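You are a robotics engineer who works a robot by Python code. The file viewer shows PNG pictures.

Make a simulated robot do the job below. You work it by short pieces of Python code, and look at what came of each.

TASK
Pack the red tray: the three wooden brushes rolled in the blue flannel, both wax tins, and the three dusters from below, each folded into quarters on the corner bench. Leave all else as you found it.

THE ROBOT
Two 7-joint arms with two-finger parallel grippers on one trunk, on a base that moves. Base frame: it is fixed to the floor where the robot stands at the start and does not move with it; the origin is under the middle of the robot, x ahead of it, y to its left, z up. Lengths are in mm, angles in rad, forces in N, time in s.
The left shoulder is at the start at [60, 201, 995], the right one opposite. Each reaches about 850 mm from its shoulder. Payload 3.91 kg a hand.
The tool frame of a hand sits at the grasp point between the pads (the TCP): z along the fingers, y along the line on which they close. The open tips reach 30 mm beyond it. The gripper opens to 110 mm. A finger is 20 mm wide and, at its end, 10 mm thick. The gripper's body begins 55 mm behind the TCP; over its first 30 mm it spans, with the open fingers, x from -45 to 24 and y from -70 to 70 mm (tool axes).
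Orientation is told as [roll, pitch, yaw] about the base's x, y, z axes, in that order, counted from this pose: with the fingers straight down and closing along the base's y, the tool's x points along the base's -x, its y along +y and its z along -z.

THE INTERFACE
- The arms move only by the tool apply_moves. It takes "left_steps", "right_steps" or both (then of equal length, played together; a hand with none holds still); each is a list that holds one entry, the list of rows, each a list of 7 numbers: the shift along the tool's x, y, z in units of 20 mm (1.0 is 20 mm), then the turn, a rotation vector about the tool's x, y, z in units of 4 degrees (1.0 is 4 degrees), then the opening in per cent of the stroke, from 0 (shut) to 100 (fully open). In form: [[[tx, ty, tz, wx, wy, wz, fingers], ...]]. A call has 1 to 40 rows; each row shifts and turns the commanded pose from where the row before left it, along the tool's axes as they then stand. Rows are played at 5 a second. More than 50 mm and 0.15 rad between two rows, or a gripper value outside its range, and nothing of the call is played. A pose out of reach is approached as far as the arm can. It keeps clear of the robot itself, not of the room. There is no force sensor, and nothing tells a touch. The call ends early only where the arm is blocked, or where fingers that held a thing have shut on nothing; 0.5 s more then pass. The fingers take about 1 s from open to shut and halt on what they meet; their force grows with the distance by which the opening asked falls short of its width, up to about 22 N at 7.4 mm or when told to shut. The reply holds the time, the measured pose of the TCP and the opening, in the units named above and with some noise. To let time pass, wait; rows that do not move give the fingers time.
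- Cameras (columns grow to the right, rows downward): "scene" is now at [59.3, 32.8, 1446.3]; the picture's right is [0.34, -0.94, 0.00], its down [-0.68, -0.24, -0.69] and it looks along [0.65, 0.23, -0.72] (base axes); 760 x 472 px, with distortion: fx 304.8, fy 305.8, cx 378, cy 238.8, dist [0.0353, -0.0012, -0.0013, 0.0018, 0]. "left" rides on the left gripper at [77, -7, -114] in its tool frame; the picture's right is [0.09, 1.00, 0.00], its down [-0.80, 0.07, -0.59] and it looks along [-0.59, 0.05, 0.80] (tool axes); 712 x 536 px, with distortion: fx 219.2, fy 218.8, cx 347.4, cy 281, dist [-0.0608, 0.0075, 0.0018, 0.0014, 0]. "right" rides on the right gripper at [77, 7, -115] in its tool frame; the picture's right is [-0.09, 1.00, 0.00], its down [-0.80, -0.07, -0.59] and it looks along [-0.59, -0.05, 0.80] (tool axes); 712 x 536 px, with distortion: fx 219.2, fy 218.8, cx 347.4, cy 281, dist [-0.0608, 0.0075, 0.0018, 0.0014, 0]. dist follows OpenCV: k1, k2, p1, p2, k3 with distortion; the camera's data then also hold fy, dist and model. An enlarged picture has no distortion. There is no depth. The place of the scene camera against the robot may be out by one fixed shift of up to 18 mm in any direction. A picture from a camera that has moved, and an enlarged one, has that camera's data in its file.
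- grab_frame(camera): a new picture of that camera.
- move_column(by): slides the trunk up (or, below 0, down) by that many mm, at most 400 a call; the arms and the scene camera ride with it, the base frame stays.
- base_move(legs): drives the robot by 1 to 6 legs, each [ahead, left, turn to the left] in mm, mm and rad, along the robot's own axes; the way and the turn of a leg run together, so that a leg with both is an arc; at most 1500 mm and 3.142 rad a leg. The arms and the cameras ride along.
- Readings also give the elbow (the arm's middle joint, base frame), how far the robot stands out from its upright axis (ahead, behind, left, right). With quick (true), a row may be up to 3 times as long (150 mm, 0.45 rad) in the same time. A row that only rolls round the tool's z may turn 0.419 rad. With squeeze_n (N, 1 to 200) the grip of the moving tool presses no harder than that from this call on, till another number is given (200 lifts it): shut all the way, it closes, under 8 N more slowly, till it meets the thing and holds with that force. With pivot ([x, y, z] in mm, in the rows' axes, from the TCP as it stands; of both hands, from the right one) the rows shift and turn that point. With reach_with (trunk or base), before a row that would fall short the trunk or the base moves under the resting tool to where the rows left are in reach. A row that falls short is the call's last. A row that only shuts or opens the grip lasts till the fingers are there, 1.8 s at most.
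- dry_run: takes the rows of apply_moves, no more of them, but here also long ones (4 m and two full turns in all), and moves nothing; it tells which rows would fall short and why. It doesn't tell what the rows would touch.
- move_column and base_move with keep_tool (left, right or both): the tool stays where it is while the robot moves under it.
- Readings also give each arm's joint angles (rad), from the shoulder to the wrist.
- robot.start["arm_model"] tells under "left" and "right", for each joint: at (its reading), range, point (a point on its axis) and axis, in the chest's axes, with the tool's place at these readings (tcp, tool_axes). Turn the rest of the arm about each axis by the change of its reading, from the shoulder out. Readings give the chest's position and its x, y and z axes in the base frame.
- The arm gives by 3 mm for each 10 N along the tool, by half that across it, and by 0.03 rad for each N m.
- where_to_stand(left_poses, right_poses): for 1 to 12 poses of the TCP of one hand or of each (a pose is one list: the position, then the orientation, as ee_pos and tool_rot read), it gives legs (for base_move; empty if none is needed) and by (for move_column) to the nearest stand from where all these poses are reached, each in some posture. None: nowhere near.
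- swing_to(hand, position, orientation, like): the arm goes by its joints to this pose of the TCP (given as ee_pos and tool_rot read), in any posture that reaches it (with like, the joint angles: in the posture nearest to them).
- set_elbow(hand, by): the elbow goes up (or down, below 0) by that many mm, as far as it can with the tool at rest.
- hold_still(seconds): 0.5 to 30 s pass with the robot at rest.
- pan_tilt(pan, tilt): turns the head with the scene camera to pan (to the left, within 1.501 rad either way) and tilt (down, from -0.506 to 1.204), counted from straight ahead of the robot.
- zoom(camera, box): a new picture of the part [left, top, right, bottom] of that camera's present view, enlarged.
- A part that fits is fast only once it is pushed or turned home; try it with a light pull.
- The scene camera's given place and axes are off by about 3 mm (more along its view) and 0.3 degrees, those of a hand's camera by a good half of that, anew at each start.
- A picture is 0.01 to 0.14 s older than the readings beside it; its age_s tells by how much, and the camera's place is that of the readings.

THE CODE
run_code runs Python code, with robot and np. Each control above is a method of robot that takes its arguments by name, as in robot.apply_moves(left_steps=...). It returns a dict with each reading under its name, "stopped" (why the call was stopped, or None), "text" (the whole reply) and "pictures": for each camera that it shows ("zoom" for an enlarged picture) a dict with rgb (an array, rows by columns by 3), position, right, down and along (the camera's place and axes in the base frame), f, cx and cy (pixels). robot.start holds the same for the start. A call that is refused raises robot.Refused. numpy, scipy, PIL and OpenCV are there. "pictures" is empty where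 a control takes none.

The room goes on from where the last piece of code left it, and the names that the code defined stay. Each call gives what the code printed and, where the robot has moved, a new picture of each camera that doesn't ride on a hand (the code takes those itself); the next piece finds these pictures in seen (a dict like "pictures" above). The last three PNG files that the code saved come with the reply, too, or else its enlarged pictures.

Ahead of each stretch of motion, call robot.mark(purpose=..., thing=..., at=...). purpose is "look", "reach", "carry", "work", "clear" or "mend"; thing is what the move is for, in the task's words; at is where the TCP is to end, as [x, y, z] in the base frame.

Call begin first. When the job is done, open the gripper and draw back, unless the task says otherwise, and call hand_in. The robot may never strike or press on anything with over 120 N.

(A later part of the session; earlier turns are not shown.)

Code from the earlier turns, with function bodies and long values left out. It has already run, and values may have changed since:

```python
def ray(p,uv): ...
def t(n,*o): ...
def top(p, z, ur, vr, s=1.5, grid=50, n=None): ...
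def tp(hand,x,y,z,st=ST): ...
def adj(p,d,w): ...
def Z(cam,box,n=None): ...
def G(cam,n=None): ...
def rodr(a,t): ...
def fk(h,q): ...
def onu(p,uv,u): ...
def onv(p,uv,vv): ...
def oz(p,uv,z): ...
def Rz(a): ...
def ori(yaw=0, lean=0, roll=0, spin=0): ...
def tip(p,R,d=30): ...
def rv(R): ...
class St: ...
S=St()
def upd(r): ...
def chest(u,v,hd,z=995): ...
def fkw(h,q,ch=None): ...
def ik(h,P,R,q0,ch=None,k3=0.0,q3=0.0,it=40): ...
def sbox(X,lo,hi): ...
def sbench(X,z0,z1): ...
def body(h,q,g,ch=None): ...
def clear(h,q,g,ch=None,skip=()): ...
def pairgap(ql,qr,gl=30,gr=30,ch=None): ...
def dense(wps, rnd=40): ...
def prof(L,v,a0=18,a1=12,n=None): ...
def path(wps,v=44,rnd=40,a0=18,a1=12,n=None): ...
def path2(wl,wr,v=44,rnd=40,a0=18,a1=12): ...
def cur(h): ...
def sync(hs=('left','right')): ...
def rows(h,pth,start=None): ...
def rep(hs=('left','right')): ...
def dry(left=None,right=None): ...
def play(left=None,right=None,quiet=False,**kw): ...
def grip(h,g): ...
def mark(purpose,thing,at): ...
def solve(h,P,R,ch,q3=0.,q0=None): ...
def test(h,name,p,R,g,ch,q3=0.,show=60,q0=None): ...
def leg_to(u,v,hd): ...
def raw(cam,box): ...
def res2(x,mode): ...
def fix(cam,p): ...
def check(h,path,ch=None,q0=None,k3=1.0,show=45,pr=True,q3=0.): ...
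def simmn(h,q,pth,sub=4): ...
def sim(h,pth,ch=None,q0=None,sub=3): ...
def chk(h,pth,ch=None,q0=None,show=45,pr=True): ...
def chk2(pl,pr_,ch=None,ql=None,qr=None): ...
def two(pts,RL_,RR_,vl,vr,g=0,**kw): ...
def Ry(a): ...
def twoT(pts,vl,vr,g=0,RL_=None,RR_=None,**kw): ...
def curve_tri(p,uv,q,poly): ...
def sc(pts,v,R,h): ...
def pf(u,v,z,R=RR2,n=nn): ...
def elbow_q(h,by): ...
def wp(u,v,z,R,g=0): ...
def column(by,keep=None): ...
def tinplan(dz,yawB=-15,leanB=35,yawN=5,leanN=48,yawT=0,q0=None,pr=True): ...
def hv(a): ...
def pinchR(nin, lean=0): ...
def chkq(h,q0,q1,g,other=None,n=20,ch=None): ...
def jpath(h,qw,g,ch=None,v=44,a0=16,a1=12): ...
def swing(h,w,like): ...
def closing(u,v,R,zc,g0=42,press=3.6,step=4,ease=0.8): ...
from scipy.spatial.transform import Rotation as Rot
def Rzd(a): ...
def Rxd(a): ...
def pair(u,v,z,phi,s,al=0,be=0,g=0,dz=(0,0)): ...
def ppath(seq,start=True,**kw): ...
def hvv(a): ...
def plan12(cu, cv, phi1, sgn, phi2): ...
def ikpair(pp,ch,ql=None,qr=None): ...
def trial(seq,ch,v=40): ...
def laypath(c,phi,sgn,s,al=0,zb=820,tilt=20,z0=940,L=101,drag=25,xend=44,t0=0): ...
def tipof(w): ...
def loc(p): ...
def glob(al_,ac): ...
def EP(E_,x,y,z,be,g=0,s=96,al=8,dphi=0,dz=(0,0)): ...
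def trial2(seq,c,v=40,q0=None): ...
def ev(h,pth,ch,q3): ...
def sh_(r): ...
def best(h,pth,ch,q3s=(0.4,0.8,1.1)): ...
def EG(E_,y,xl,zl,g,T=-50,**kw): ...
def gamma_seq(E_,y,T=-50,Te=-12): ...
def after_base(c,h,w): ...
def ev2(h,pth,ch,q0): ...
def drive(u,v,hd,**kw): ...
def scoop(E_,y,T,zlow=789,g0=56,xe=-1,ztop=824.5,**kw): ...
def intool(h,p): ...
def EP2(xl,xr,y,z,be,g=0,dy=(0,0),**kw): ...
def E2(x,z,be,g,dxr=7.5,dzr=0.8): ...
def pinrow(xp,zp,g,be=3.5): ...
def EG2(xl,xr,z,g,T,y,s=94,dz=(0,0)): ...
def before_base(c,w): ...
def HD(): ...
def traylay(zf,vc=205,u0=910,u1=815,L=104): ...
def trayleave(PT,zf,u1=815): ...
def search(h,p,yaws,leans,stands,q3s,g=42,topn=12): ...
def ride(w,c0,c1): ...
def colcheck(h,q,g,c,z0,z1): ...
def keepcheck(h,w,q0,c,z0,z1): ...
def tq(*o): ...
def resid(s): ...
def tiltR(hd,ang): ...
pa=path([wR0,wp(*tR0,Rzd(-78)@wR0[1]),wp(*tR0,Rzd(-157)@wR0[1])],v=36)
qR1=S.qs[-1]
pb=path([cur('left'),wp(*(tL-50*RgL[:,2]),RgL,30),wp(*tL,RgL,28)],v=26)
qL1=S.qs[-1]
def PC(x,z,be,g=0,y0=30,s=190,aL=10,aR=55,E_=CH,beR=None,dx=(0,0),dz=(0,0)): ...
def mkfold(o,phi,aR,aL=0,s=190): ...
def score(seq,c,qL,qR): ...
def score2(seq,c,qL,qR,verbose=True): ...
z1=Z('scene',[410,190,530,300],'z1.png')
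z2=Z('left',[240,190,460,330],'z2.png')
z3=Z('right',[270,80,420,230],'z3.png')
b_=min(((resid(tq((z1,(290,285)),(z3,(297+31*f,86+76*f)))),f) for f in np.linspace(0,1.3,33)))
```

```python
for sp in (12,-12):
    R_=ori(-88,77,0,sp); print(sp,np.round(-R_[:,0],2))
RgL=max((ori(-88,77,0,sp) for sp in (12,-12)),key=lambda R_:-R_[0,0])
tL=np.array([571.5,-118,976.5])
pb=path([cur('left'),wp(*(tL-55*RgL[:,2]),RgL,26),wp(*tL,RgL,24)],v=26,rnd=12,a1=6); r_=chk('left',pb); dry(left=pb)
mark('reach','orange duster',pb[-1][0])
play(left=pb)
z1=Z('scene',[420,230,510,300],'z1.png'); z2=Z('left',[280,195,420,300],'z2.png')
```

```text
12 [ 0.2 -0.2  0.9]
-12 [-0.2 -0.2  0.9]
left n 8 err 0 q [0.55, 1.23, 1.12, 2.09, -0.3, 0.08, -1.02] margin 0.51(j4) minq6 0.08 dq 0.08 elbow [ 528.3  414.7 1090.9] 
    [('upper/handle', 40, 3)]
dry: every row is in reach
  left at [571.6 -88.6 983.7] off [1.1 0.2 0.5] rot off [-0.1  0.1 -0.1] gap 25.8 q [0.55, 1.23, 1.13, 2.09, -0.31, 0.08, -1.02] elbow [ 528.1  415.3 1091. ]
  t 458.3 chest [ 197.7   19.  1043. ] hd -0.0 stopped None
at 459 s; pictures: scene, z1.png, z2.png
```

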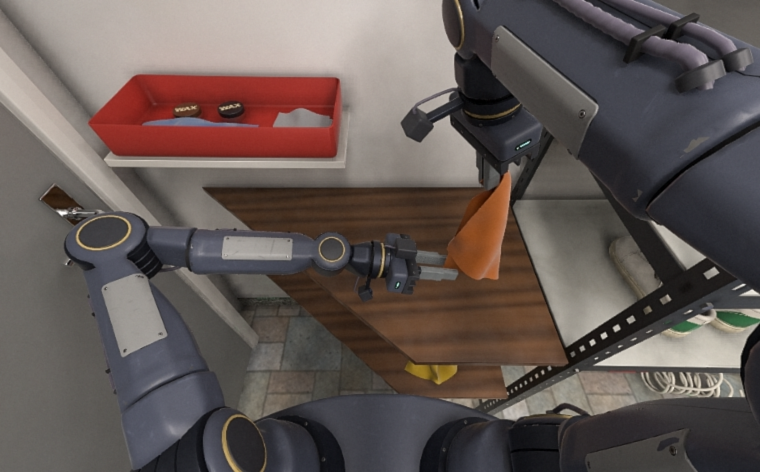

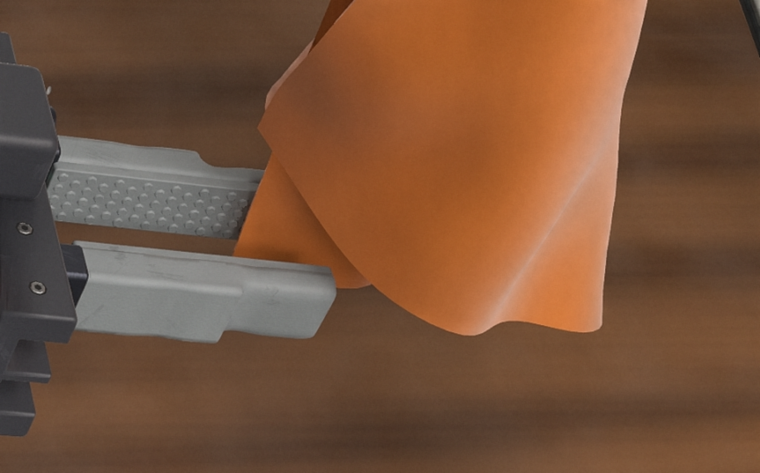

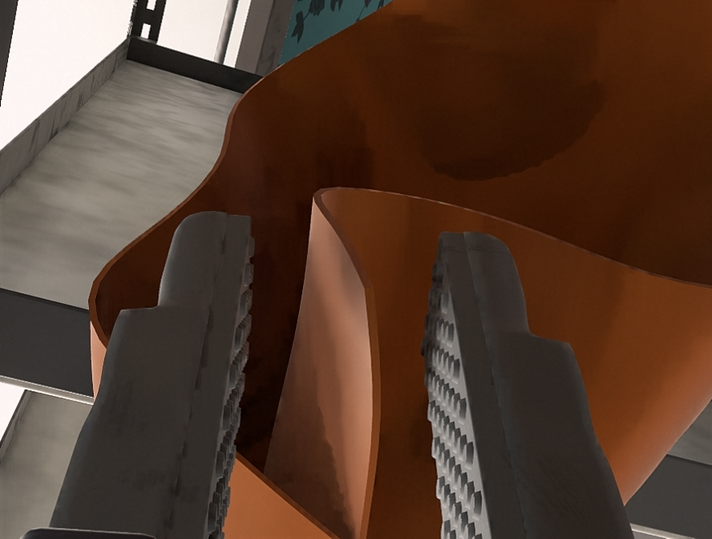

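```python
w=cur('left')
play(left=[(w[0],w[1],12),(w[0],w[1],0),(w[0],w[1],0)])
z2=Z('left',[280,195,420,300],'z2.png')
def ridecheck(c1,n=10):
    c0=np.array([S.c[0],S.c[1],HD(),S.c[2]]); worst={}
    for f in np.linspace(0,1,n):
        c=c0+(np.array(c1)-c0)*f
        for h in ('left','right'):
            for k,v in clear(h,np.array(S.q[h]),20,chest(*c)).items():
                if (h,)+k not in worst or v<worst[(h,)+k]: worst[(h,)+k]=round(v)
    return sorted([(k,v) for k,v in worst.items() if v<70],key=lambda x:x[1])
def spread_seq(c,start,s0=185):
    now_=(S.c[0],S.c[1],HD(),S.c[2])
    l0=ride(cur('left'),now_,c); r0=ride(cur('right'),now_,c)
    tl0,tr0,tl1,tr1=tipof(l0),tipof(r0),tipof(start[0]),tipof(start[1])
    from scipy.spatial.transform import Slerp
    sl=Slerp([0,1],Rot.from_matrix([l0[1],start[0][1]])); sr=Slerp([0,1],Rot.from_matrix([r0[1],start[1][1]]))
    d0,d1=tl0-tr0,tl1-tr1; out=[(l0,r0)]
    for f in (0.25,0.5,0.75):
        m=(tl0+tr0)/2*(1-f)+(tl1+tr1)/2*f; m[2]+=45*np.sin(np.pi*f)
        d=d0*(1-f)+d1*f; d*=s0/np.linalg.norm(d)
        out.append((wp(*(m+d/2),sl(f).as_matrix()),wp(*(m-d/2),sr(f).as_matrix())))
    return out+[start]
for phi,o,c in [(3,(441,-95),(35,30,-28,1043)),(3,(441,-95),(20,60,-33,1043)),(3,(441,-95),(10,20,-25,1043)),(5,(441,-95),(0,0,-20,1043))]:
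    seq,_=mkfold(o,phi,55,aL=-3,s=192)
    print('==',phi,c,ridecheck(c))
    a,b=ppath(spread_seq(c,seq[0])+seq[1:],start=False,v=36)
    chk2(a,b,chest(*c),np.array(S.q['left']),np.array(S.q['right']))
    ww=np.array([w[0]-270*w[1][:,2] for w in b]); rel=(ww[:,:2]-np.array(c[:2]))@np.c_[hvv(c[2]),hvv(c[2]+90)]; i=rel[:,0].argmin(); print('   right wrist nearest',np.round(rel[i]),round(ww[i,2]))
```

```text
left at [571.4 -87.7 983.6] off [0.9 1.1 0.4] rot off [-0.2 -0.3 -0. ] gap 1.9 q [0.56, 1.23, 1.13, 2.1, -0.31, 0.08, -1.02] elbow [ 527.1  415.6 1090. ]
  t 459.9 chest [ 197.7   19.1 1043. ] hd -0.0 stopped None
== 3 (35, 30, -28, 1043) []
left n 31 err 0 q [0.56, 1.11, 1.0, 1.43, -1.23, 1.09, -1.91] margin 0.28(j6) minq6 0.18 dq 0.27 elbow [ 502.8  237.1 1128.7] 
    [('fing/bench', 12, 30)]
right n 31 err 0 q [-0.88, 1.04, -0.17, 2.26, 0.52, -0.94, 2.66] margin 0.02(j7) minq6 0.03 dq 0.25 elbow [ 226.4 -129.4 1282. ] 
    [('fing/bench', 15, 30)]
   pair (126, 'body', 'fing', 5)
   right wrist nearest [191. -21.] 1230
== 3 (20, 60, -33, 1043) []
left n 30 err 0 q [0.6, 1.11, 1.0, 1.38, -1.22, 1.09, -1.91] margin 0.22(j4) minq6 0.18 dq 0.38 elbow [ 503.1  237.4 1127.8] 
    [('fing/bench', 12, 29)]
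right n 30 err 0 q [-0.79, 1.03, -0.14, 2.18, 0.4, -0.87, 2.58] margin 0.09(j7) minq6 0.05 dq 0.27 elbow [ 202.6 -142.  1277.5] 
    [('fing/bench', 15, 29)]
   pair (128, 'body', 'fing', 5)
   right wrist nearest [222. -22.] 1207
== 3 (10, 20, -25, 1043) []
left n 31 err 97 q [0.49, 1.17, 0.99, 1.29, -1.21, 1.13, -2.02] margin 0.02(j4) minq6 0.18 dq 0.47 elbow [ 473.7  225.6 1118.9] 
    [('fing/bench', 12, 30), ('body/rack', 31, 24), ('fore/rack', 36, 24), ('wrist/rack', 40, 24)]
right n 31 err 0 q [-0.9, 1.05, -0.22, 2.2, 0.55, -0.88, 2.67] margin 0.02(j7) minq6 0.07 dq 0.23 elbow [ 209.1 -123.7 1281. ] 
    [('fing/bench', 15, 30)]
   pair (74, 'fore', 'cam', 24)
   right wrist nearest [209. -13.] 1234
== 5 (0, 0, -20, 1043) []
left n 31 err 321 q [0.41, 1.2, 0.97, 1.21, -1.19, 1.14, -2.07] margin 0.02(j4) minq6 0.18 dq 0.39 elbow [ 450.   219.7 1115.1] 
    [('fore/rack', -23, 24), ('wrist/rack', -19, 24), ('body/rack', -12, 24), ('cam/rack', -5, 24), ('fing/bench', 12, 30)]
right n 31 err 0 q [-0.87, 1.04, -0.22, 2.21, 0.58, -0.89, 2.66] margin 0.02(j7) minq6 0.06 dq 0.25 elbow [ 213.4 -133.5 1281.2] 
    [('fing/bench', 15, 30)]
   pair (-15, 'fore', 'cam', 23)
   right wrist nearest [212. -15.] 1209
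at 460 s; pictures: scene, z2.png
```

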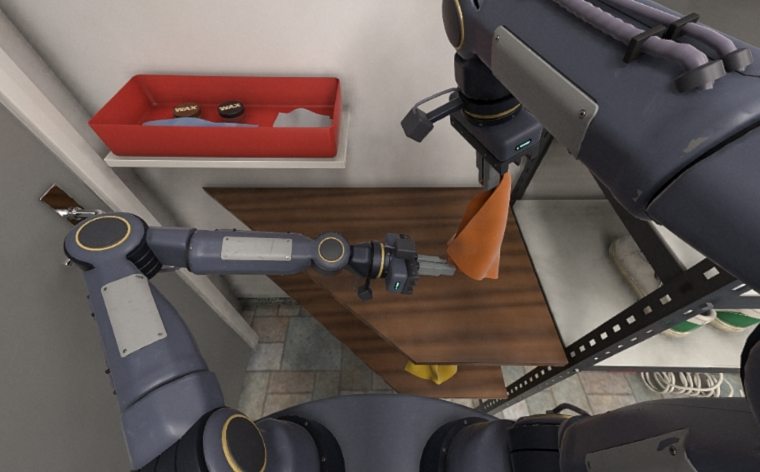

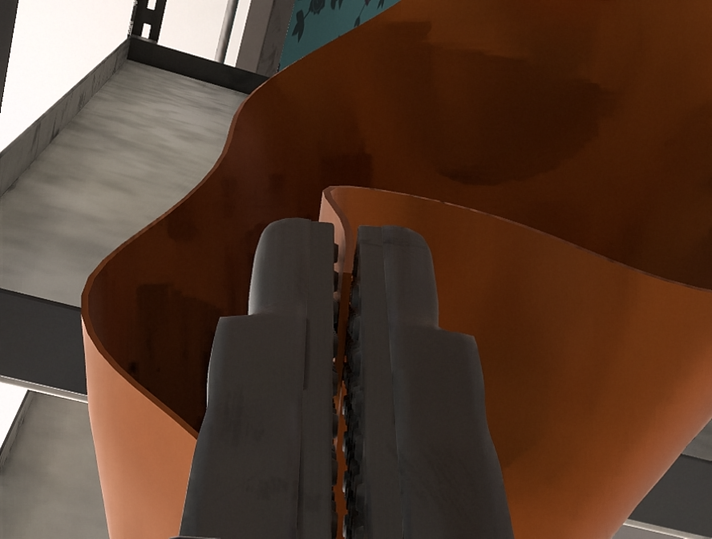

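```python
for phi,o,c,aR in [(4,(441,-95),(20,70,-39,1043),55),(4,(441,-95),(30,60,-38,1043),50),(4,(441,-95),(25,50,-40,1000),55)]:
    seq,_=mkfold(o,phi,aR,aL=-5,s=192)
    print('==',phi,c,ridecheck(c))
    a,b=ppath(spread_seq(c,seq[0])+seq[1:],start=False,v=36)
    chk2(a,b,chest(*c),np.array(S.q['left']),np.array(S.q['right']))
    chk('right',b,chest(*c),np.array(S.q['right']),pr=False); print('   j7',np.round([q[6] for q in S.qs],1).tolist())
    ww=np.array([w[0]-270*w[1][:,2] for w in b]); rel=(ww[:,:2]-np.array(c[:2]))@np.c_[hvv(c[2]),hvv(c[2]+90)]; i=rel[:,0].argmin(); print('   right wrist nearest',np.round(rel[i]),round(ww[i,2]),'end',np.round(rel[-1]),round(ww[-1,2]))
```

```text
== 4 (20, 70, -39, 1043) []
left n 30 err 0 q [0.74, 1.03, 1.02, 1.49, -1.27, 1.04, -1.81] margin 0.31(j6) minq6 0.18 dq 0.25 elbow [ 511.4  243.3 1138.9] 
    [('fing/bench', 12, 29)]
right n 30 err 0 q [-0.62, 1.04, 0.08, 2.12, 0.38, -0.87, 2.35] margin 0.43(j7) minq6 0.00 dq 0.34 elbow [ 186.2 -196.5 1261.2] 
    [('fing/bench', 15, 29)]
   pair (129, 'body', 'fing', 5)
   j7 [1.5, 1.6, 1.6, 1.7, 1.8, 1.9, 2.0, 2.1, 2.2, 2.2, 2.3, 2.3, 2.4, 2.4, 2.3, 2.3, 2.3, 2.4, 2.5, 2.5, 2.6, 2.6, 2.6, 2.6, 2.5, 2.5, 2.4, 2.4, 2.4, 2.4]
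   right wrist nearest [229. -10.] 1228 end [235. -13.] 1009
== 4 (30, 60, -38, 1043) []
left n 30 err 0 q [0.75, 1.02, 1.02, 1.54, -1.28, 1.04, -1.79] margin 0.32(j6) minq6 0.18 dq 0.22 elbow [ 517.   244.4 1141.5] 
    [('fing/bench', 12, 29)]
right n 30 err 0 q [-0.67, 1.0, 0.07, 2.13, 0.55, -0.79, 2.28] margin 0.43(j6) minq6 0.01 dq 0.32 elbow [ 190.9 -190.6 1275.5] 
    [('fing/bench', 16, 29)]
   pair (127, 'body', 'fing', 5)
   j7 [1.5, 1.6, 1.6, 1.7, 1.8, 1.9, 2.0, 2.1, 2.2, 2.3, 2.4, 2.4, 2.4, 2.5, 2.5, 2.5, 2.4, 2.3, 2.4, 2.4, 2.4, 2.4, 2.4, 2.4, 2.4, 2.4, 2.3, 2.3, 2.3, 2.3]
   right wrist nearest [227.  -0.] 1242 end [229.  -1.] 1029
== 4 (25, 50, -40, 1000) [(('left', 'cam', 'bench'), 64)]
left n 30 err 0 q [0.84, 0.95, 1.13, 1.55, -1.23, 1.12, -1.83] margin 0.22(j6) minq6 0.18 dq 0.21 elbow [ 506.1  246.8 1115.7] 
    [('fing/bench', 12, 29)]
right n 30 err 0 q [-0.75, 0.92, 0.05, 2.14, 0.52, -0.77, 2.32] margin 0.40(j1) minq6 0.04 dq 0.31 elbow [ 156.3 -189.7 1255.5] 
    [('fing/bench', 15, 29)]
   pair (129, 'body', 'fing', 5)
   j7 [1.5, 1.6, 1.6, 1.7, 1.8, 1.9, 2.0, 2.1, 2.2, 2.3, 2.4, 2.4, 2.5, 2.5, 2.5, 2.5, 2.4, 2.4, 2.4, 2.5, 2.5, 2.5, 2.5, 2.5, 2.5, 2.4, 2.4, 2.4, 2.3, 2.3]
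   right wrist nearest [213.   6.] 1226 end [218.   3.] 1009
at 460 s; pictures: none, as the robot has not moved
```

```python
FS=(20,70,-39,1043)
seq,PF=mkfold((441,-95),3,55,aL=-5,s=192)
mark('carry','orange duster',seq[0][0][0])
r_=drive(*FS[:3])
c=(S.c[0],S.c[1],HD(),S.c[2])
start=PF(-35,1055,0)
a,b=ppath(spread_seq(c,start),start=False,v=32)
r_=chk2(a,b); dry(left=a,right=b); print(r_,len(a))
```

```text
left at [ 250.4 -247.2  983.9] off [0. 0. 0.] rot off [0. 0. 0.] gap 1.9 q [0.55, 1.23, 1.13, 2.1, -0.31, 0.08, -1.02] elbow [ 528.9  174.  1091. ]
  right at [ 246.6 -293.1 1193.6] off [0. 0. 0.] rot off [0. 0. 0.] gap 1.9 q [-1.47, 0.44, -1.2, 1.48, -0.24, 1.56, 1.44] elbow [ -26.5 -111.4 1380. ]
  t 462.7 chest [  24.    69.1 1043. ] hd -38.5 stopped None
left n 19 err 0 q [0.54, 0.72, 1.11, 1.18, -1.03, 1.69, -2.02] margin 0.28(j6) minq6 0.18 dq 0.17 elbow [ 466.3  221.6 1241.8] 
    []
right n 19 err 0 q [-1.46, 0.53, -0.66, 2.04, 0.86, -0.03, 2.4] margin 0.43(j6) minq6 0.03 dq 0.17 elbow [  -3.2  -90.5 1375.1] 
    []
   pair (129, 'body', 'fing', 5)
dry: every row is in reach
(129, np.float64(0.03803166384393325)) 19
at 463 s; pictures: scene
```

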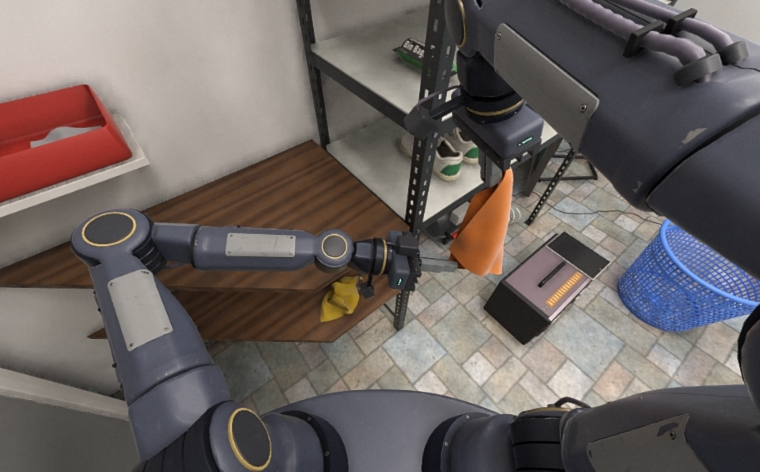

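```python
mark('work','orange duster',a[-1][0])
play(left=a,right=b)
z1=Z('scene',[170,120,420,330],'z1.png'); z2=Z('left',[150,60,550,360],'z2.png'); z3=G('right','z3.png')
```

```text
left at [ 627.5  -49.3 1084.8] off [-0.8  0.8 -0.1] rot off [-0.   0.  -0.1] gap 1.9 q [0.54, 0.72, 1.11, 1.2, -1.03, 1.68, -2.01] elbow [ 465.4  223.2 1244. ]
  right at [ 415.4  -60.7 1072.2] off [ 0.7  0.7 -0. ] rot off [ 0.1  0.1 -0. ] gap 1.9 q [-1.47, 0.53, -0.67, 2.04, 0.86, -0.03, 2.4] elbow [  -5.2  -89.1 1376. ]
  t 468.2 chest [  24.4   69.5 1043.4] hd -38.5 stopped None
at 469 s; pictures: scene, z1.png, z2.png, z3.png
```

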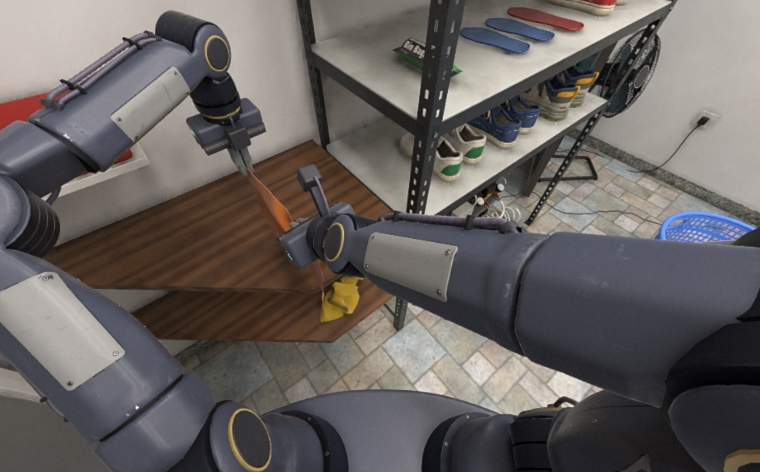

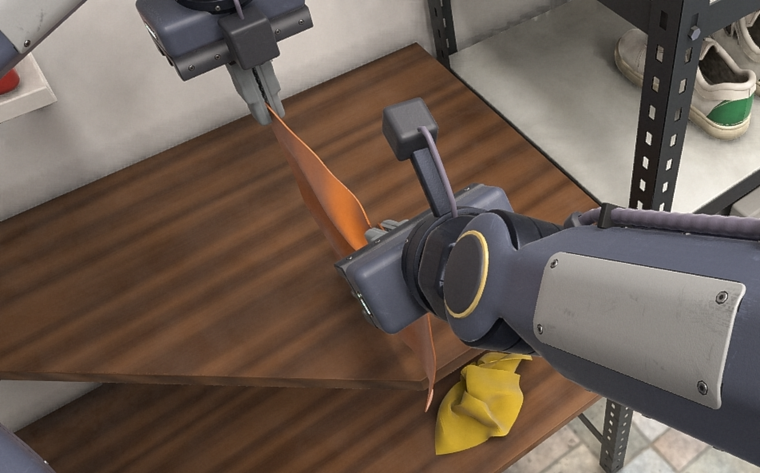

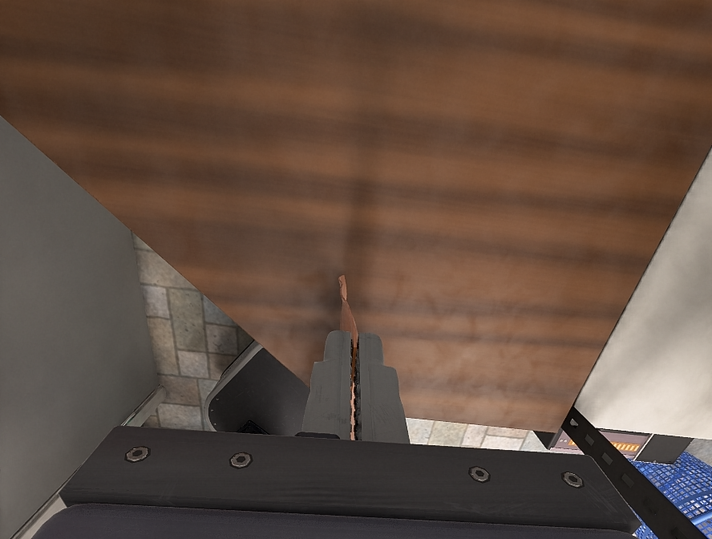

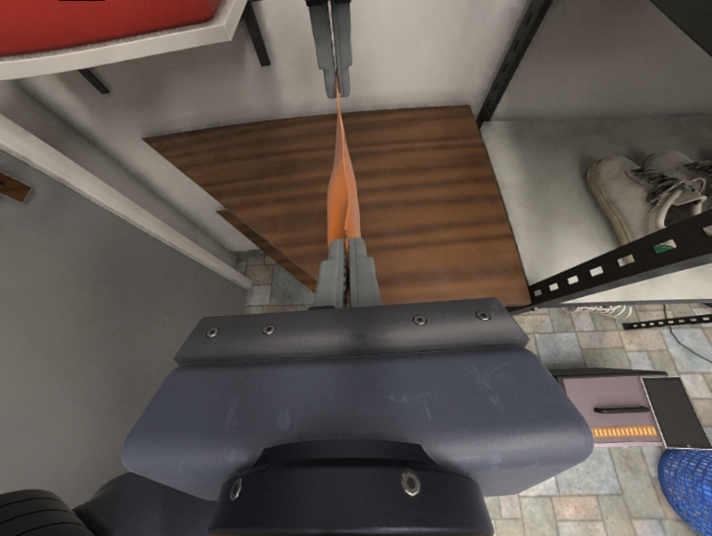

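```python
import inspect
ps=G('scene','s.png'); pl=G('left','l.png'); pr=G('right','r.png')
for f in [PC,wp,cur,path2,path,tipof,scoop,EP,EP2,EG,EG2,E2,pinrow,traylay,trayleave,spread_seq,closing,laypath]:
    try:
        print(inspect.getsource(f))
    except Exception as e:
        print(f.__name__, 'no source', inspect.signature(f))
```

```text
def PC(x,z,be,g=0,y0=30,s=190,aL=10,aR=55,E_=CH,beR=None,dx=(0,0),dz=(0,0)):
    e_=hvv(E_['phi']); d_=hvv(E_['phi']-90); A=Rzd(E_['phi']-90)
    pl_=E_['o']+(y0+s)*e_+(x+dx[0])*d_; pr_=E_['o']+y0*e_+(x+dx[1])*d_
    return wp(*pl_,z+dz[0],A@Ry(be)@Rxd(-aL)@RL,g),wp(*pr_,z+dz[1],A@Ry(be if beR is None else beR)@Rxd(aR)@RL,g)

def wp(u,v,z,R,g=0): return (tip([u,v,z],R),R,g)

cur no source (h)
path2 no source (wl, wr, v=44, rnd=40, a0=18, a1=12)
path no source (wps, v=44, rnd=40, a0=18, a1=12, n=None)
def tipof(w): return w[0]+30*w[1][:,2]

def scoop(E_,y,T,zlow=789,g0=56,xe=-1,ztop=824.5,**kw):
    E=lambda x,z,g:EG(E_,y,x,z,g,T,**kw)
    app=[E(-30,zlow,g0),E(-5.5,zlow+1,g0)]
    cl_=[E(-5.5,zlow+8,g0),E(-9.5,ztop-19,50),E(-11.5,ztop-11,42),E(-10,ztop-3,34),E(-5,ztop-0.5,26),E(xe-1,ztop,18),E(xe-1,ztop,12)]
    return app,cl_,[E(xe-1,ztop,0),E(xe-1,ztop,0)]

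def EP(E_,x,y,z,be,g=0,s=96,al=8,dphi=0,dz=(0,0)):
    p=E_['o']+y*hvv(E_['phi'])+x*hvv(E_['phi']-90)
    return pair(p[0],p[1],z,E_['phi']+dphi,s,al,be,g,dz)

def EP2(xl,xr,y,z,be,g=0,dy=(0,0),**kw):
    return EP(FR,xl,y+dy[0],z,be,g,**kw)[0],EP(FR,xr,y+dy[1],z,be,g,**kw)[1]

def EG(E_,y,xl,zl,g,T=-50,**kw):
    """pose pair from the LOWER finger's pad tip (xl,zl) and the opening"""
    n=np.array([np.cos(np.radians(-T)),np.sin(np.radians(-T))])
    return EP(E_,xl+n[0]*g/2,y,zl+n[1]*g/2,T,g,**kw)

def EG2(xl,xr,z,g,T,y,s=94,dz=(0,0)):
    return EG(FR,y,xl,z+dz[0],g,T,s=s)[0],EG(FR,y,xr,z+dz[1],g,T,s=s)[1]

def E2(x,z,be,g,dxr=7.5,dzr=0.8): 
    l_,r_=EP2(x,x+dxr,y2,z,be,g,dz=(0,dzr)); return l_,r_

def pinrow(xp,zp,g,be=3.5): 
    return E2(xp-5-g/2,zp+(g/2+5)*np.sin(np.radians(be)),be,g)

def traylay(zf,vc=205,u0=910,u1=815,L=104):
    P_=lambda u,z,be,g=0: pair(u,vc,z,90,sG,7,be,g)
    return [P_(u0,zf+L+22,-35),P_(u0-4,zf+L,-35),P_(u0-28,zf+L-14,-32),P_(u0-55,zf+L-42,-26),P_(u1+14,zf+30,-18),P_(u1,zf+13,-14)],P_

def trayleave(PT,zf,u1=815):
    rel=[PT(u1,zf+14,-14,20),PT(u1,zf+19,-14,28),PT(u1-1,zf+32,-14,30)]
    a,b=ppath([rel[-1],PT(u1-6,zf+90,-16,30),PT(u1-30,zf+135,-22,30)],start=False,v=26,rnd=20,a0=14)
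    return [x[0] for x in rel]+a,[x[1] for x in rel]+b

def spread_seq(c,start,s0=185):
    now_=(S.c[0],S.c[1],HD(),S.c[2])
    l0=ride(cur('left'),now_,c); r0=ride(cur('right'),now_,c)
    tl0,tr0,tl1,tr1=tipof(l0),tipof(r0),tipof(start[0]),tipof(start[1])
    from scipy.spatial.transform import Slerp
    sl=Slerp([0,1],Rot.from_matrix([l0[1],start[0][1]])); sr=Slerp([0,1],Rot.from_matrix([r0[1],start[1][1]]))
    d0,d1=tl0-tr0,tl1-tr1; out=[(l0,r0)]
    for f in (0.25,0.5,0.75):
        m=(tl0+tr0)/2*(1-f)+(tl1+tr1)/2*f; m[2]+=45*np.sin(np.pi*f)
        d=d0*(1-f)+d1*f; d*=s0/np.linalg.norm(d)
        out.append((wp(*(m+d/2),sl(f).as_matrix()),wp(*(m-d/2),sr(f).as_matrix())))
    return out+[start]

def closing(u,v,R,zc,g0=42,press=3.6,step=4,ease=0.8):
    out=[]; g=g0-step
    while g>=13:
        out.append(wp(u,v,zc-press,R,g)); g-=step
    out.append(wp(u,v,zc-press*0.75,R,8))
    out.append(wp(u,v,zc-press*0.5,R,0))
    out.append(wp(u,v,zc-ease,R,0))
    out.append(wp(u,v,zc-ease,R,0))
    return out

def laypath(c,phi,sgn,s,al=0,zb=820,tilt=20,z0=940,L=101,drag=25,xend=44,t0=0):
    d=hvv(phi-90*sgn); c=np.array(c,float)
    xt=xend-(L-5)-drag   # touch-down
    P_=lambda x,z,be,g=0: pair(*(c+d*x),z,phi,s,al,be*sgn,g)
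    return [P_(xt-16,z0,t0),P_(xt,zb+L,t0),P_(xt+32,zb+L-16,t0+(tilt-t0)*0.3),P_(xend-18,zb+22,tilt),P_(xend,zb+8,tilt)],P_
at 471 s; pictures: s.png, l.png, r.png
```

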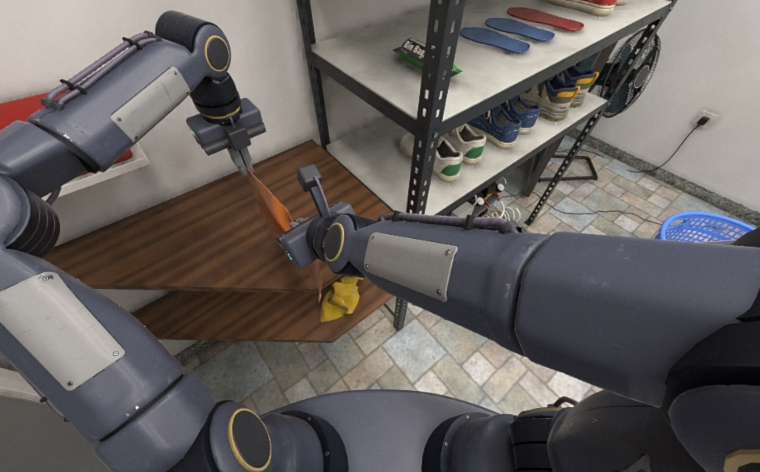

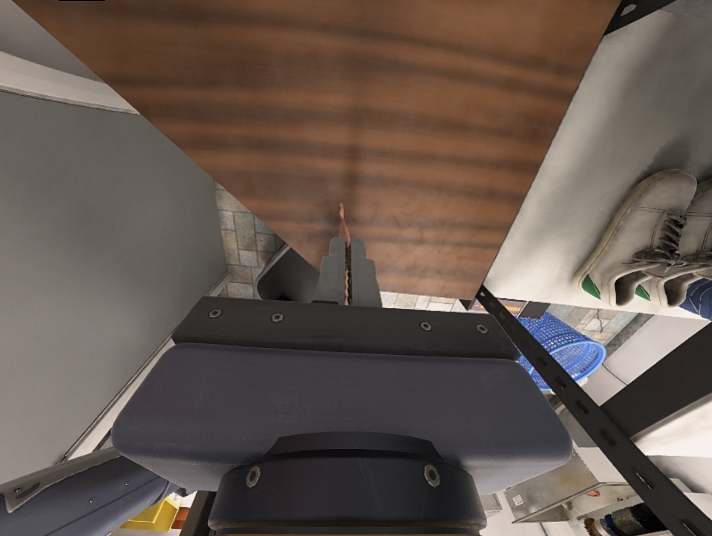

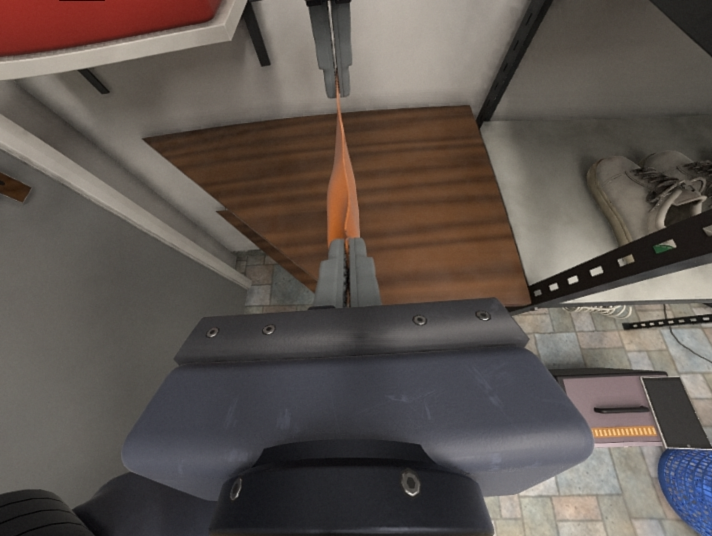

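```python
z1=Z('scene',[220,150,380,330],'z1.png')
seq=[PF(-5,1005,0),PF(170,900,5)]
a,b=ppath(seq,v=30,rnd=30)
print(len(a)); print(chk2(a,b))
for x,y in zip(a,b): print(np.round(tipof(x)),np.round(tipof(y)))
```

```text
11
left n 11 err 0 q [-0.06, 1.37, 0.86, 0.38, -1.28, 1.67, -2.09] margin 0.34(j6) minq6 1.61 dq 0.15 elbow [ 456.7  -12.5 1112.8] 
    [('body/rack', 38, 10)]
right n 11 err 0 q [0.1, 0.76, 0.34, 2.0, -0.29, -0.28, 2.72] margin 0.28(j7) minq6 0.11 dq 0.23 elbow [  60.  -352.4 1266. ] 
    []
   pair (144, 'fore', 'cam', 10)
(np.float64(38.475753043604755), np.float64(0.002490228946307431))
[ 631.  -58. 1041.] [ 440.  -68. 1041.]
[ 632.  -73. 1019.] [ 440.  -83. 1019.]
[ 633.  -91. 1000.] [ 441. -101. 1000.]
[ 634. -113.  985.] [ 442. -123.  985.]
[ 635. -136.  971.] [ 444. -146.  972.]
[ 637. -159.  958.] [ 445. -169.  958.]
[ 638. -182.  944.] [ 446. -192.  944.]
[ 639. -204.  930.] [ 447. -214.  930.]
[ 640. -227.  916.] [ 448. -237.  916.]
[ 641. -246.  905.] [ 449. -256.  905.]
[ 642. -255.  900.] [ 450. -265.  900.]
at 471 s; pictures: z1.png
```

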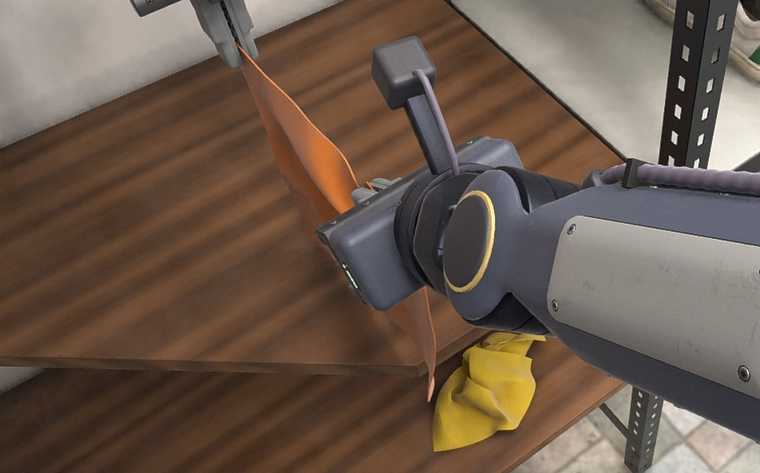

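```python
for v_ in (-50,-60,-70): print(onv(z1,(430,401),v_))
print(oz(z1,(423,366),819.5))
```

```text
[426.1 -50.  776.7]
[463.6 -60.  701.9]
[501.1 -70.  627. ]
[438.  -57.4 819.5]
at 471 s; pictures: none, as the robot has not moved
```

```python
zl=Z('left',[290,170,410,290],'zl.png')
for u_ in (395,405,415,425): print(onu(z1,(430,401),u_))
for u_ in (630,640,650,660): print(onu(pl,(341,204),u_))
print(zl['rgb'].shape)
```

```text
[395.  -41.7 838.6]
[405.  -44.4 818.7]
[415.  -47.  798.8]
[425.  -49.7 778.8]
[630.  -40.6 908.5]
[640.  -40.3 955.2]
[ 650.   -39.9 1002. ]
[ 660.   -39.6 1048.7]
(539, 712, 3)
at 471 s; pictures: zl.png
```

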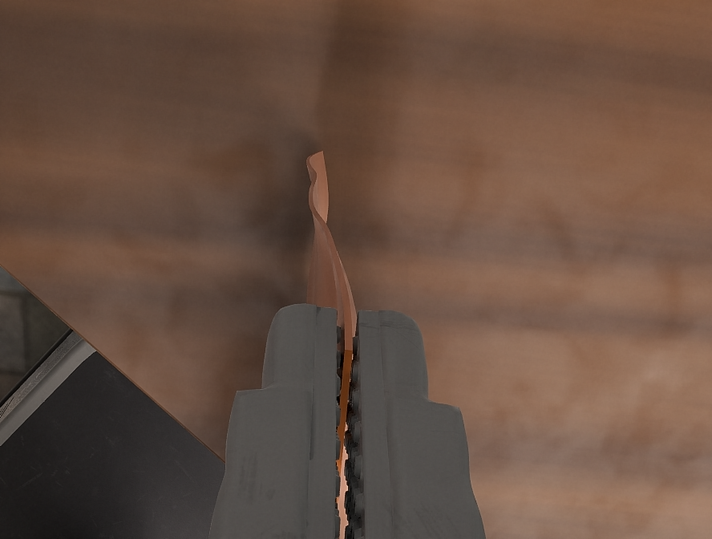

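```python
_,PF2=mkfold((453,-95),0,55,aL=-5,s=192)
seq=[PF2(-5,1005,0),PF2(165,900,5)]
a,b=ppath(seq,v=30,rnd=30)
print(len(a)); print(chk2(a,b))
for x,y in zip(a,b): print(np.round(tipof(x)),np.round(tipof(y)))
```

```text
11
left n 11 err 0 q [-0.09, 1.4, 0.86, 0.29, -1.3, 1.68, -2.19] margin 0.26(j4) minq6 1.62 dq 0.16 elbow [ 449.1  -23.6 1107.3] 
    [('body/rack', 35, 10), ('fore/rack', 43, 10)]
right n 11 err 0 q [-0.02, 0.75, 0.24, 2.01, -0.22, -0.34, 2.75] margin 0.25(j7) minq6 0.11 dq 0.18 elbow [  74.4 -332.5 1277.2] 
    []
   pair (131, 'fore', 'cam', 10)
(np.float64(35.37946501860364), np.float64(0.04198418214187255))
[ 634.  -60. 1042.] [ 443.  -68. 1042.]
[ 640.  -77. 1022.] [ 449.  -82. 1020.]
[ 644.  -96. 1003.] [ 452.  -99. 1001.]
[ 645. -118.  988.] [ 453. -121.  986.]
[ 645. -141.  974.] [ 453. -143.  972.]
[ 645. -164.  960.] [ 453. -166.  958.]
[ 645. -187.  945.] [ 453. -188.  944.]
[ 645. -209.  931.] [ 453. -211.  931.]
[ 645. -232.  917.] [ 453. -233.  917.]
[ 645. -251.  906.] [ 453. -251.  906.]
[ 645. -260.  900.] [ 453. -260.  900.]
at 471 s; pictures: none, as the robot has not moved
```

```python
seq=[PF2(-5,1005,0),PF2(160,902,5)]
a,b=ppath(seq,v=30,rnd=30)
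mark('work','orange duster (lay on the bench for the first fold)',a[-1][0])
play(left=a,right=b)
ps=G('scene','s.png'); pl=G('left','l.png'); pr=G('right','r.png')
```

```text
left at [ 641.6 -259.3  932.4] off [-0.8 -1.7  0.6] rot off [-0.1  0.1 -0. ] gap 1.9 q [-0.06, 1.36, 0.85, 0.39, -1.27, 1.66, -2.14] elbow [ 457.2  -10.7 1116. ]
  right at [ 428.9 -256.4  919. ] off [ 0.4  0.1 -0.1] rot off [ 0.1 -0.2 -0.3] gap 1.9 q [0.02, 0.75, 0.31, 2.03, -0.09, -0.35, 2.61] elbow [  69.  -338.6 1274. ]
  t 474.0 chest [  24.6   67.9 1043.2] hd -38.5 stopped None
at 474 s; pictures: scene, s.png, l.png, r.png
```

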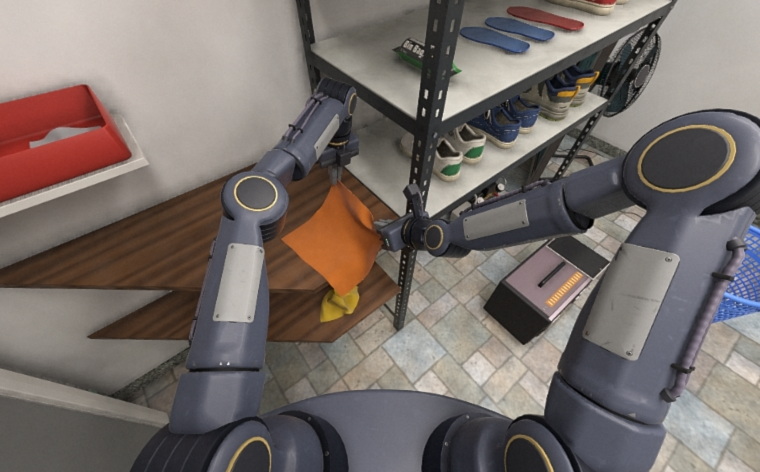

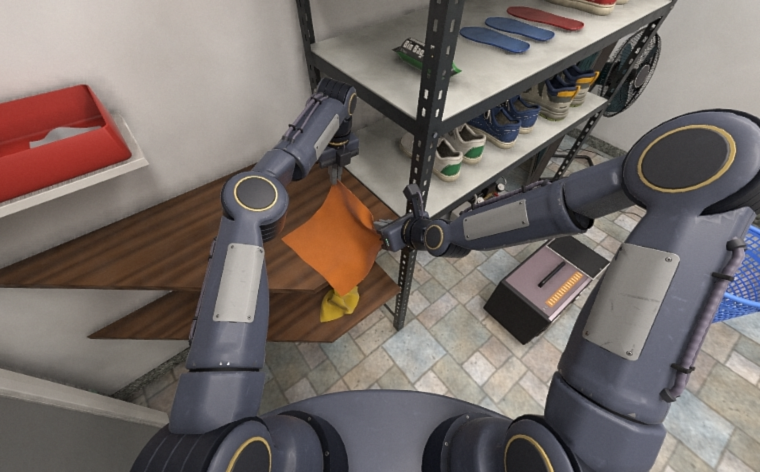

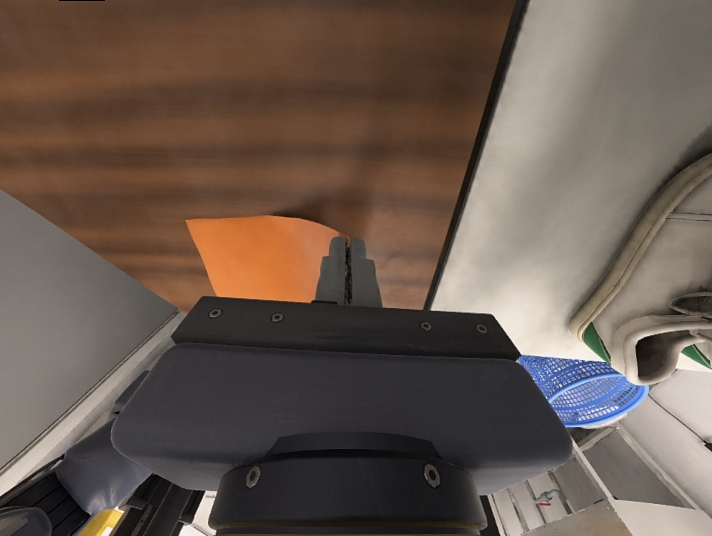

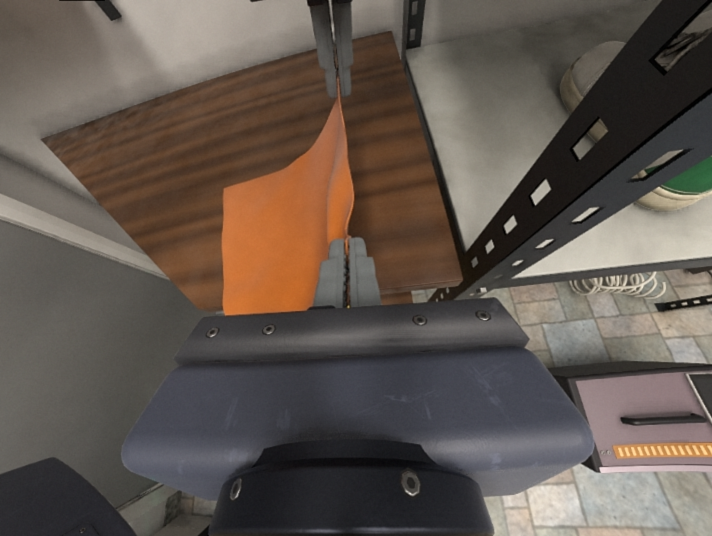

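```python
z1=Z('scene',[265,165,425,315],'z1.png')
zr=Z('right',[200,60,420,320],'zr.png')
print(oz(pl,(186,220),821.5),oz(pr,(223,188),821.5),oz(ps,(282,239),821.5),oz(ps,(342,297),818))
print(tq((pl,(186,220)),(pr,(223,188)),(ps,(282,239))))
top(z1,821.5,(380,700),(-320,-20),s=2.2,n='t.png')
```

```text
[624.7 -61.6 821.5] [625.2 -61.2 821.5] [623.3 -63.7 821.5] [384.9 -95.3 818. ]
[624.1 -62.7 822.1] [1.  0.7 1.4]
at 474 s; pictures: z1.png, zr.png, t.png
```

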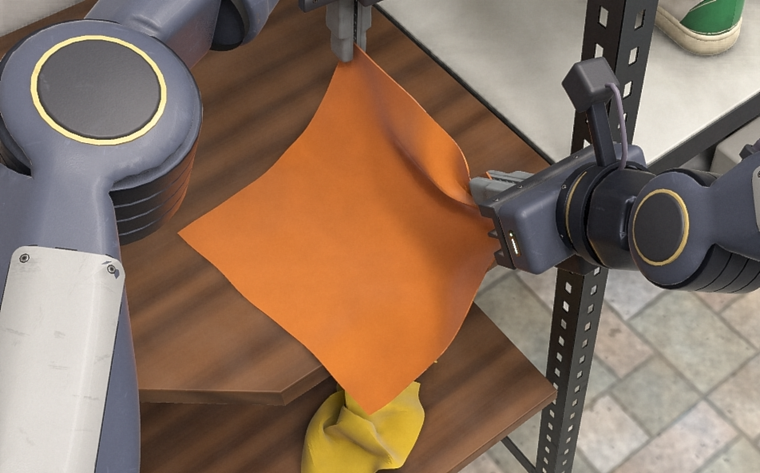

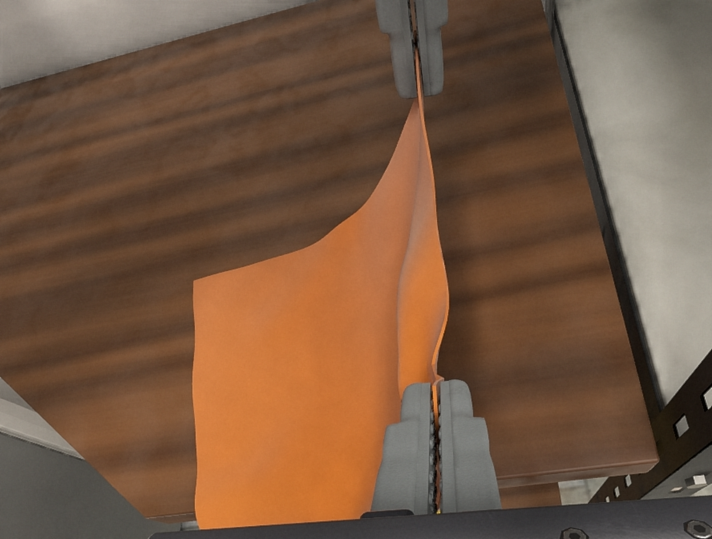

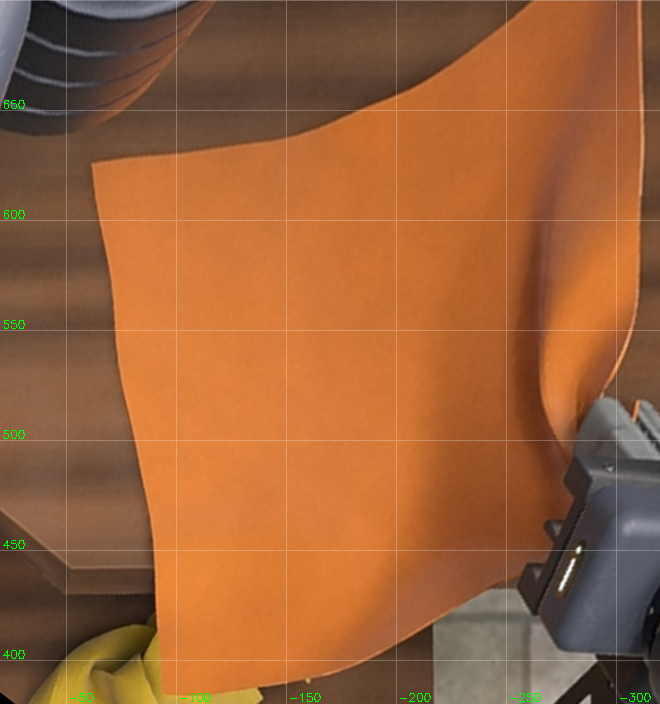

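```python
z2=Z('scene',[350,200,410,260],'z2.png')
zr=Z('right',[300,215,400,315],'zr.png')
zr2=Z('right',[290,20,390,120],'zr2.png')
```

```text
at 474 s; pictures: z2.png, zr.png, zr2.png
```

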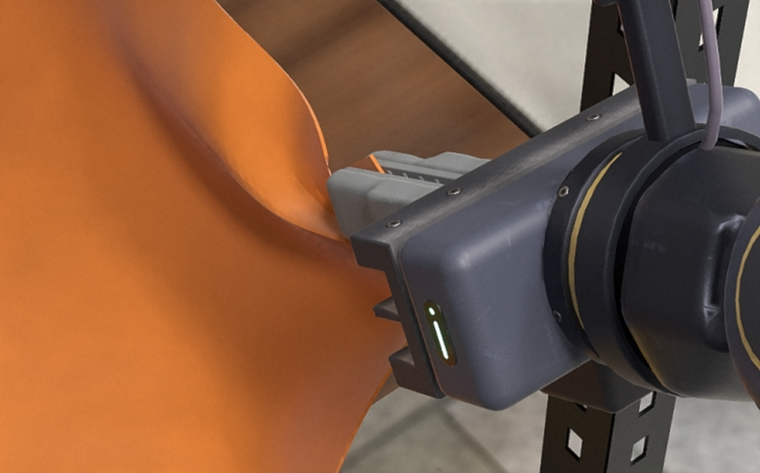

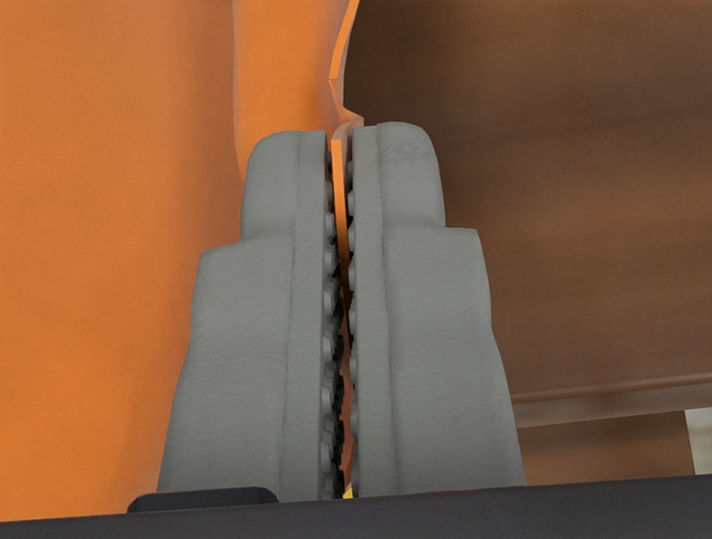

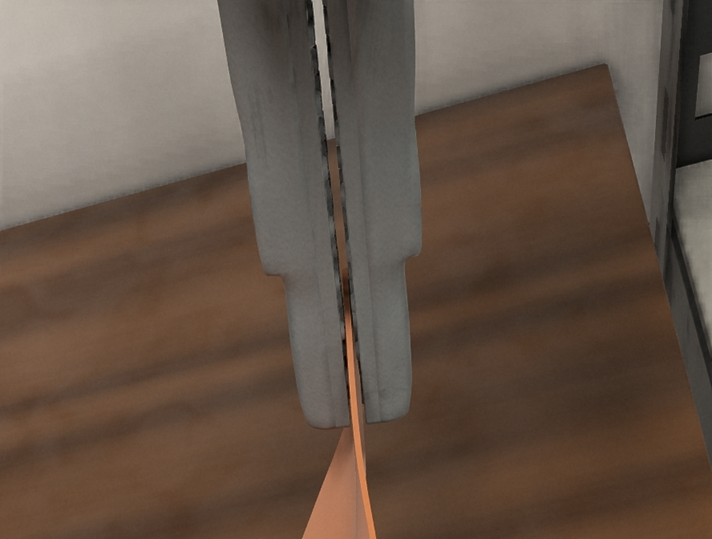

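```python
print(tq((z2,(370,156)),(zr,(336,141))))
Bc=np.array([float(x) for x in tq((z2,(370,156)),(zr,(336,141))).split(']')[0].strip('[').split()])
print('B in tool',(Bc-tipof(cur('right')))@cur('right')[1])
for be,xl in [(-15,195),(-20,198),(-25,200)]:
    s1=PF2(xl,898,be,beR=-5,dx=(0,175-xl),dz=(0,4))
    l=(s1[0][0]+np.array([4,0,0]),s1[0][1],0); r=(s1[1][0]+np.array([5,0,0]),s1[1][1],0)
    a,b=ppath([(l,r)],v=14)
    print(be,len(a),np.round(tipof(l)),np.round(tipof(r))); print(chk2(a,b))
```

```text
[ 450.5 -257.   919.2] [0.4 0.4]
B in tool [ 12.7   0.5 -12. ]
-15 9 [ 649. -290.  898.] [ 458. -270.  902.]
left n 9 err 0 q [0.15, 1.27, 0.98, 0.73, -1.21, 1.31, -2.0] margin 0.38(j6) minq6 1.31 dq 0.05 elbow [ 495.3   52.7 1119.7] 
    [('body/rack', 41, 8)]
right n 9 err 0 q [-0.14, 0.74, 0.15, 2.02, -0.01, -0.41, 2.49] margin 0.40(j7) minq6 0.35 dq 0.02 elbow [  88.1 -311.7 1287.3] 
    []
   pair (141, 'fore', 'cam', 0)
(np.float64(41.27395680134106), np.float64(0.03185523844110916))
-20 11 [ 649. -293.  898.] [ 458. -270.  902.]
left n 11 err 0 q [0.22, 1.25, 1.01, 0.83, -1.2, 1.21, -1.98] margin 0.38(j6) minq6 1.21 dq 0.05 elbow [ 504.1   73.2 1118.5] 
    [('body/rack', 42, 0)]
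right n 11 err 0 q [-0.14, 0.74, 0.15, 2.02, -0.01, -0.41, 2.49] margin 0.40(j7) minq6 0.35 dq 0.02 elbow [  88.1 -311.7 1287.3] 
    []
   pair (142, 'fore', 'cam', 0)
(np.float64(42.145234545317635), np.float64(0.03220997223929197))
-25 13 [ 649. -295.  898.] [ 458. -270.  902.]
left n 13 err 0 q [0.29, 1.24, 1.04, 0.92, -1.2, 1.12, -1.96] margin 0.39(j6) minq6 1.12 dq 0.06 elbow [ 511.5   93.1 1115.3] 
    [('body/rack', 43, 0)]
right n 13 err 0 q [-0.14, 0.74, 0.15, 2.02, -0.01, -0.41, 2.49] margin 0.40(j7) minq6 0.34 dq 0.01 elbow [  88.1 -311.7 1287.3] 
    []
   pair (143, 'fore', 'cam', 0)
(np.float64(42.59298109423037), np.float64(0.032820327055412955))
at 474 s; pictures: none, as the robot has not moved
```

```python
zs=Z('scene',[325,170,395,235],'zs.png')
zr=Z('right',[270,60,430,260],'zr.png')
print(zs['rgb'].shape,zr['rgb'].shape)
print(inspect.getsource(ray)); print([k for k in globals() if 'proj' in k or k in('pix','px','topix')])
```

```text
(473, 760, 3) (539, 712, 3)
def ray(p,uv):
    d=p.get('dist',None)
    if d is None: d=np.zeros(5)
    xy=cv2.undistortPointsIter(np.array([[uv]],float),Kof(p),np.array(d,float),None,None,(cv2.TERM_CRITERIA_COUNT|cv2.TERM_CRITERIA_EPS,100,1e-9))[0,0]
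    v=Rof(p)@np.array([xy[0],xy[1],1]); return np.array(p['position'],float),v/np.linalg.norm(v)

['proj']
at 474 s; pictures: zs.png, zr.png
```

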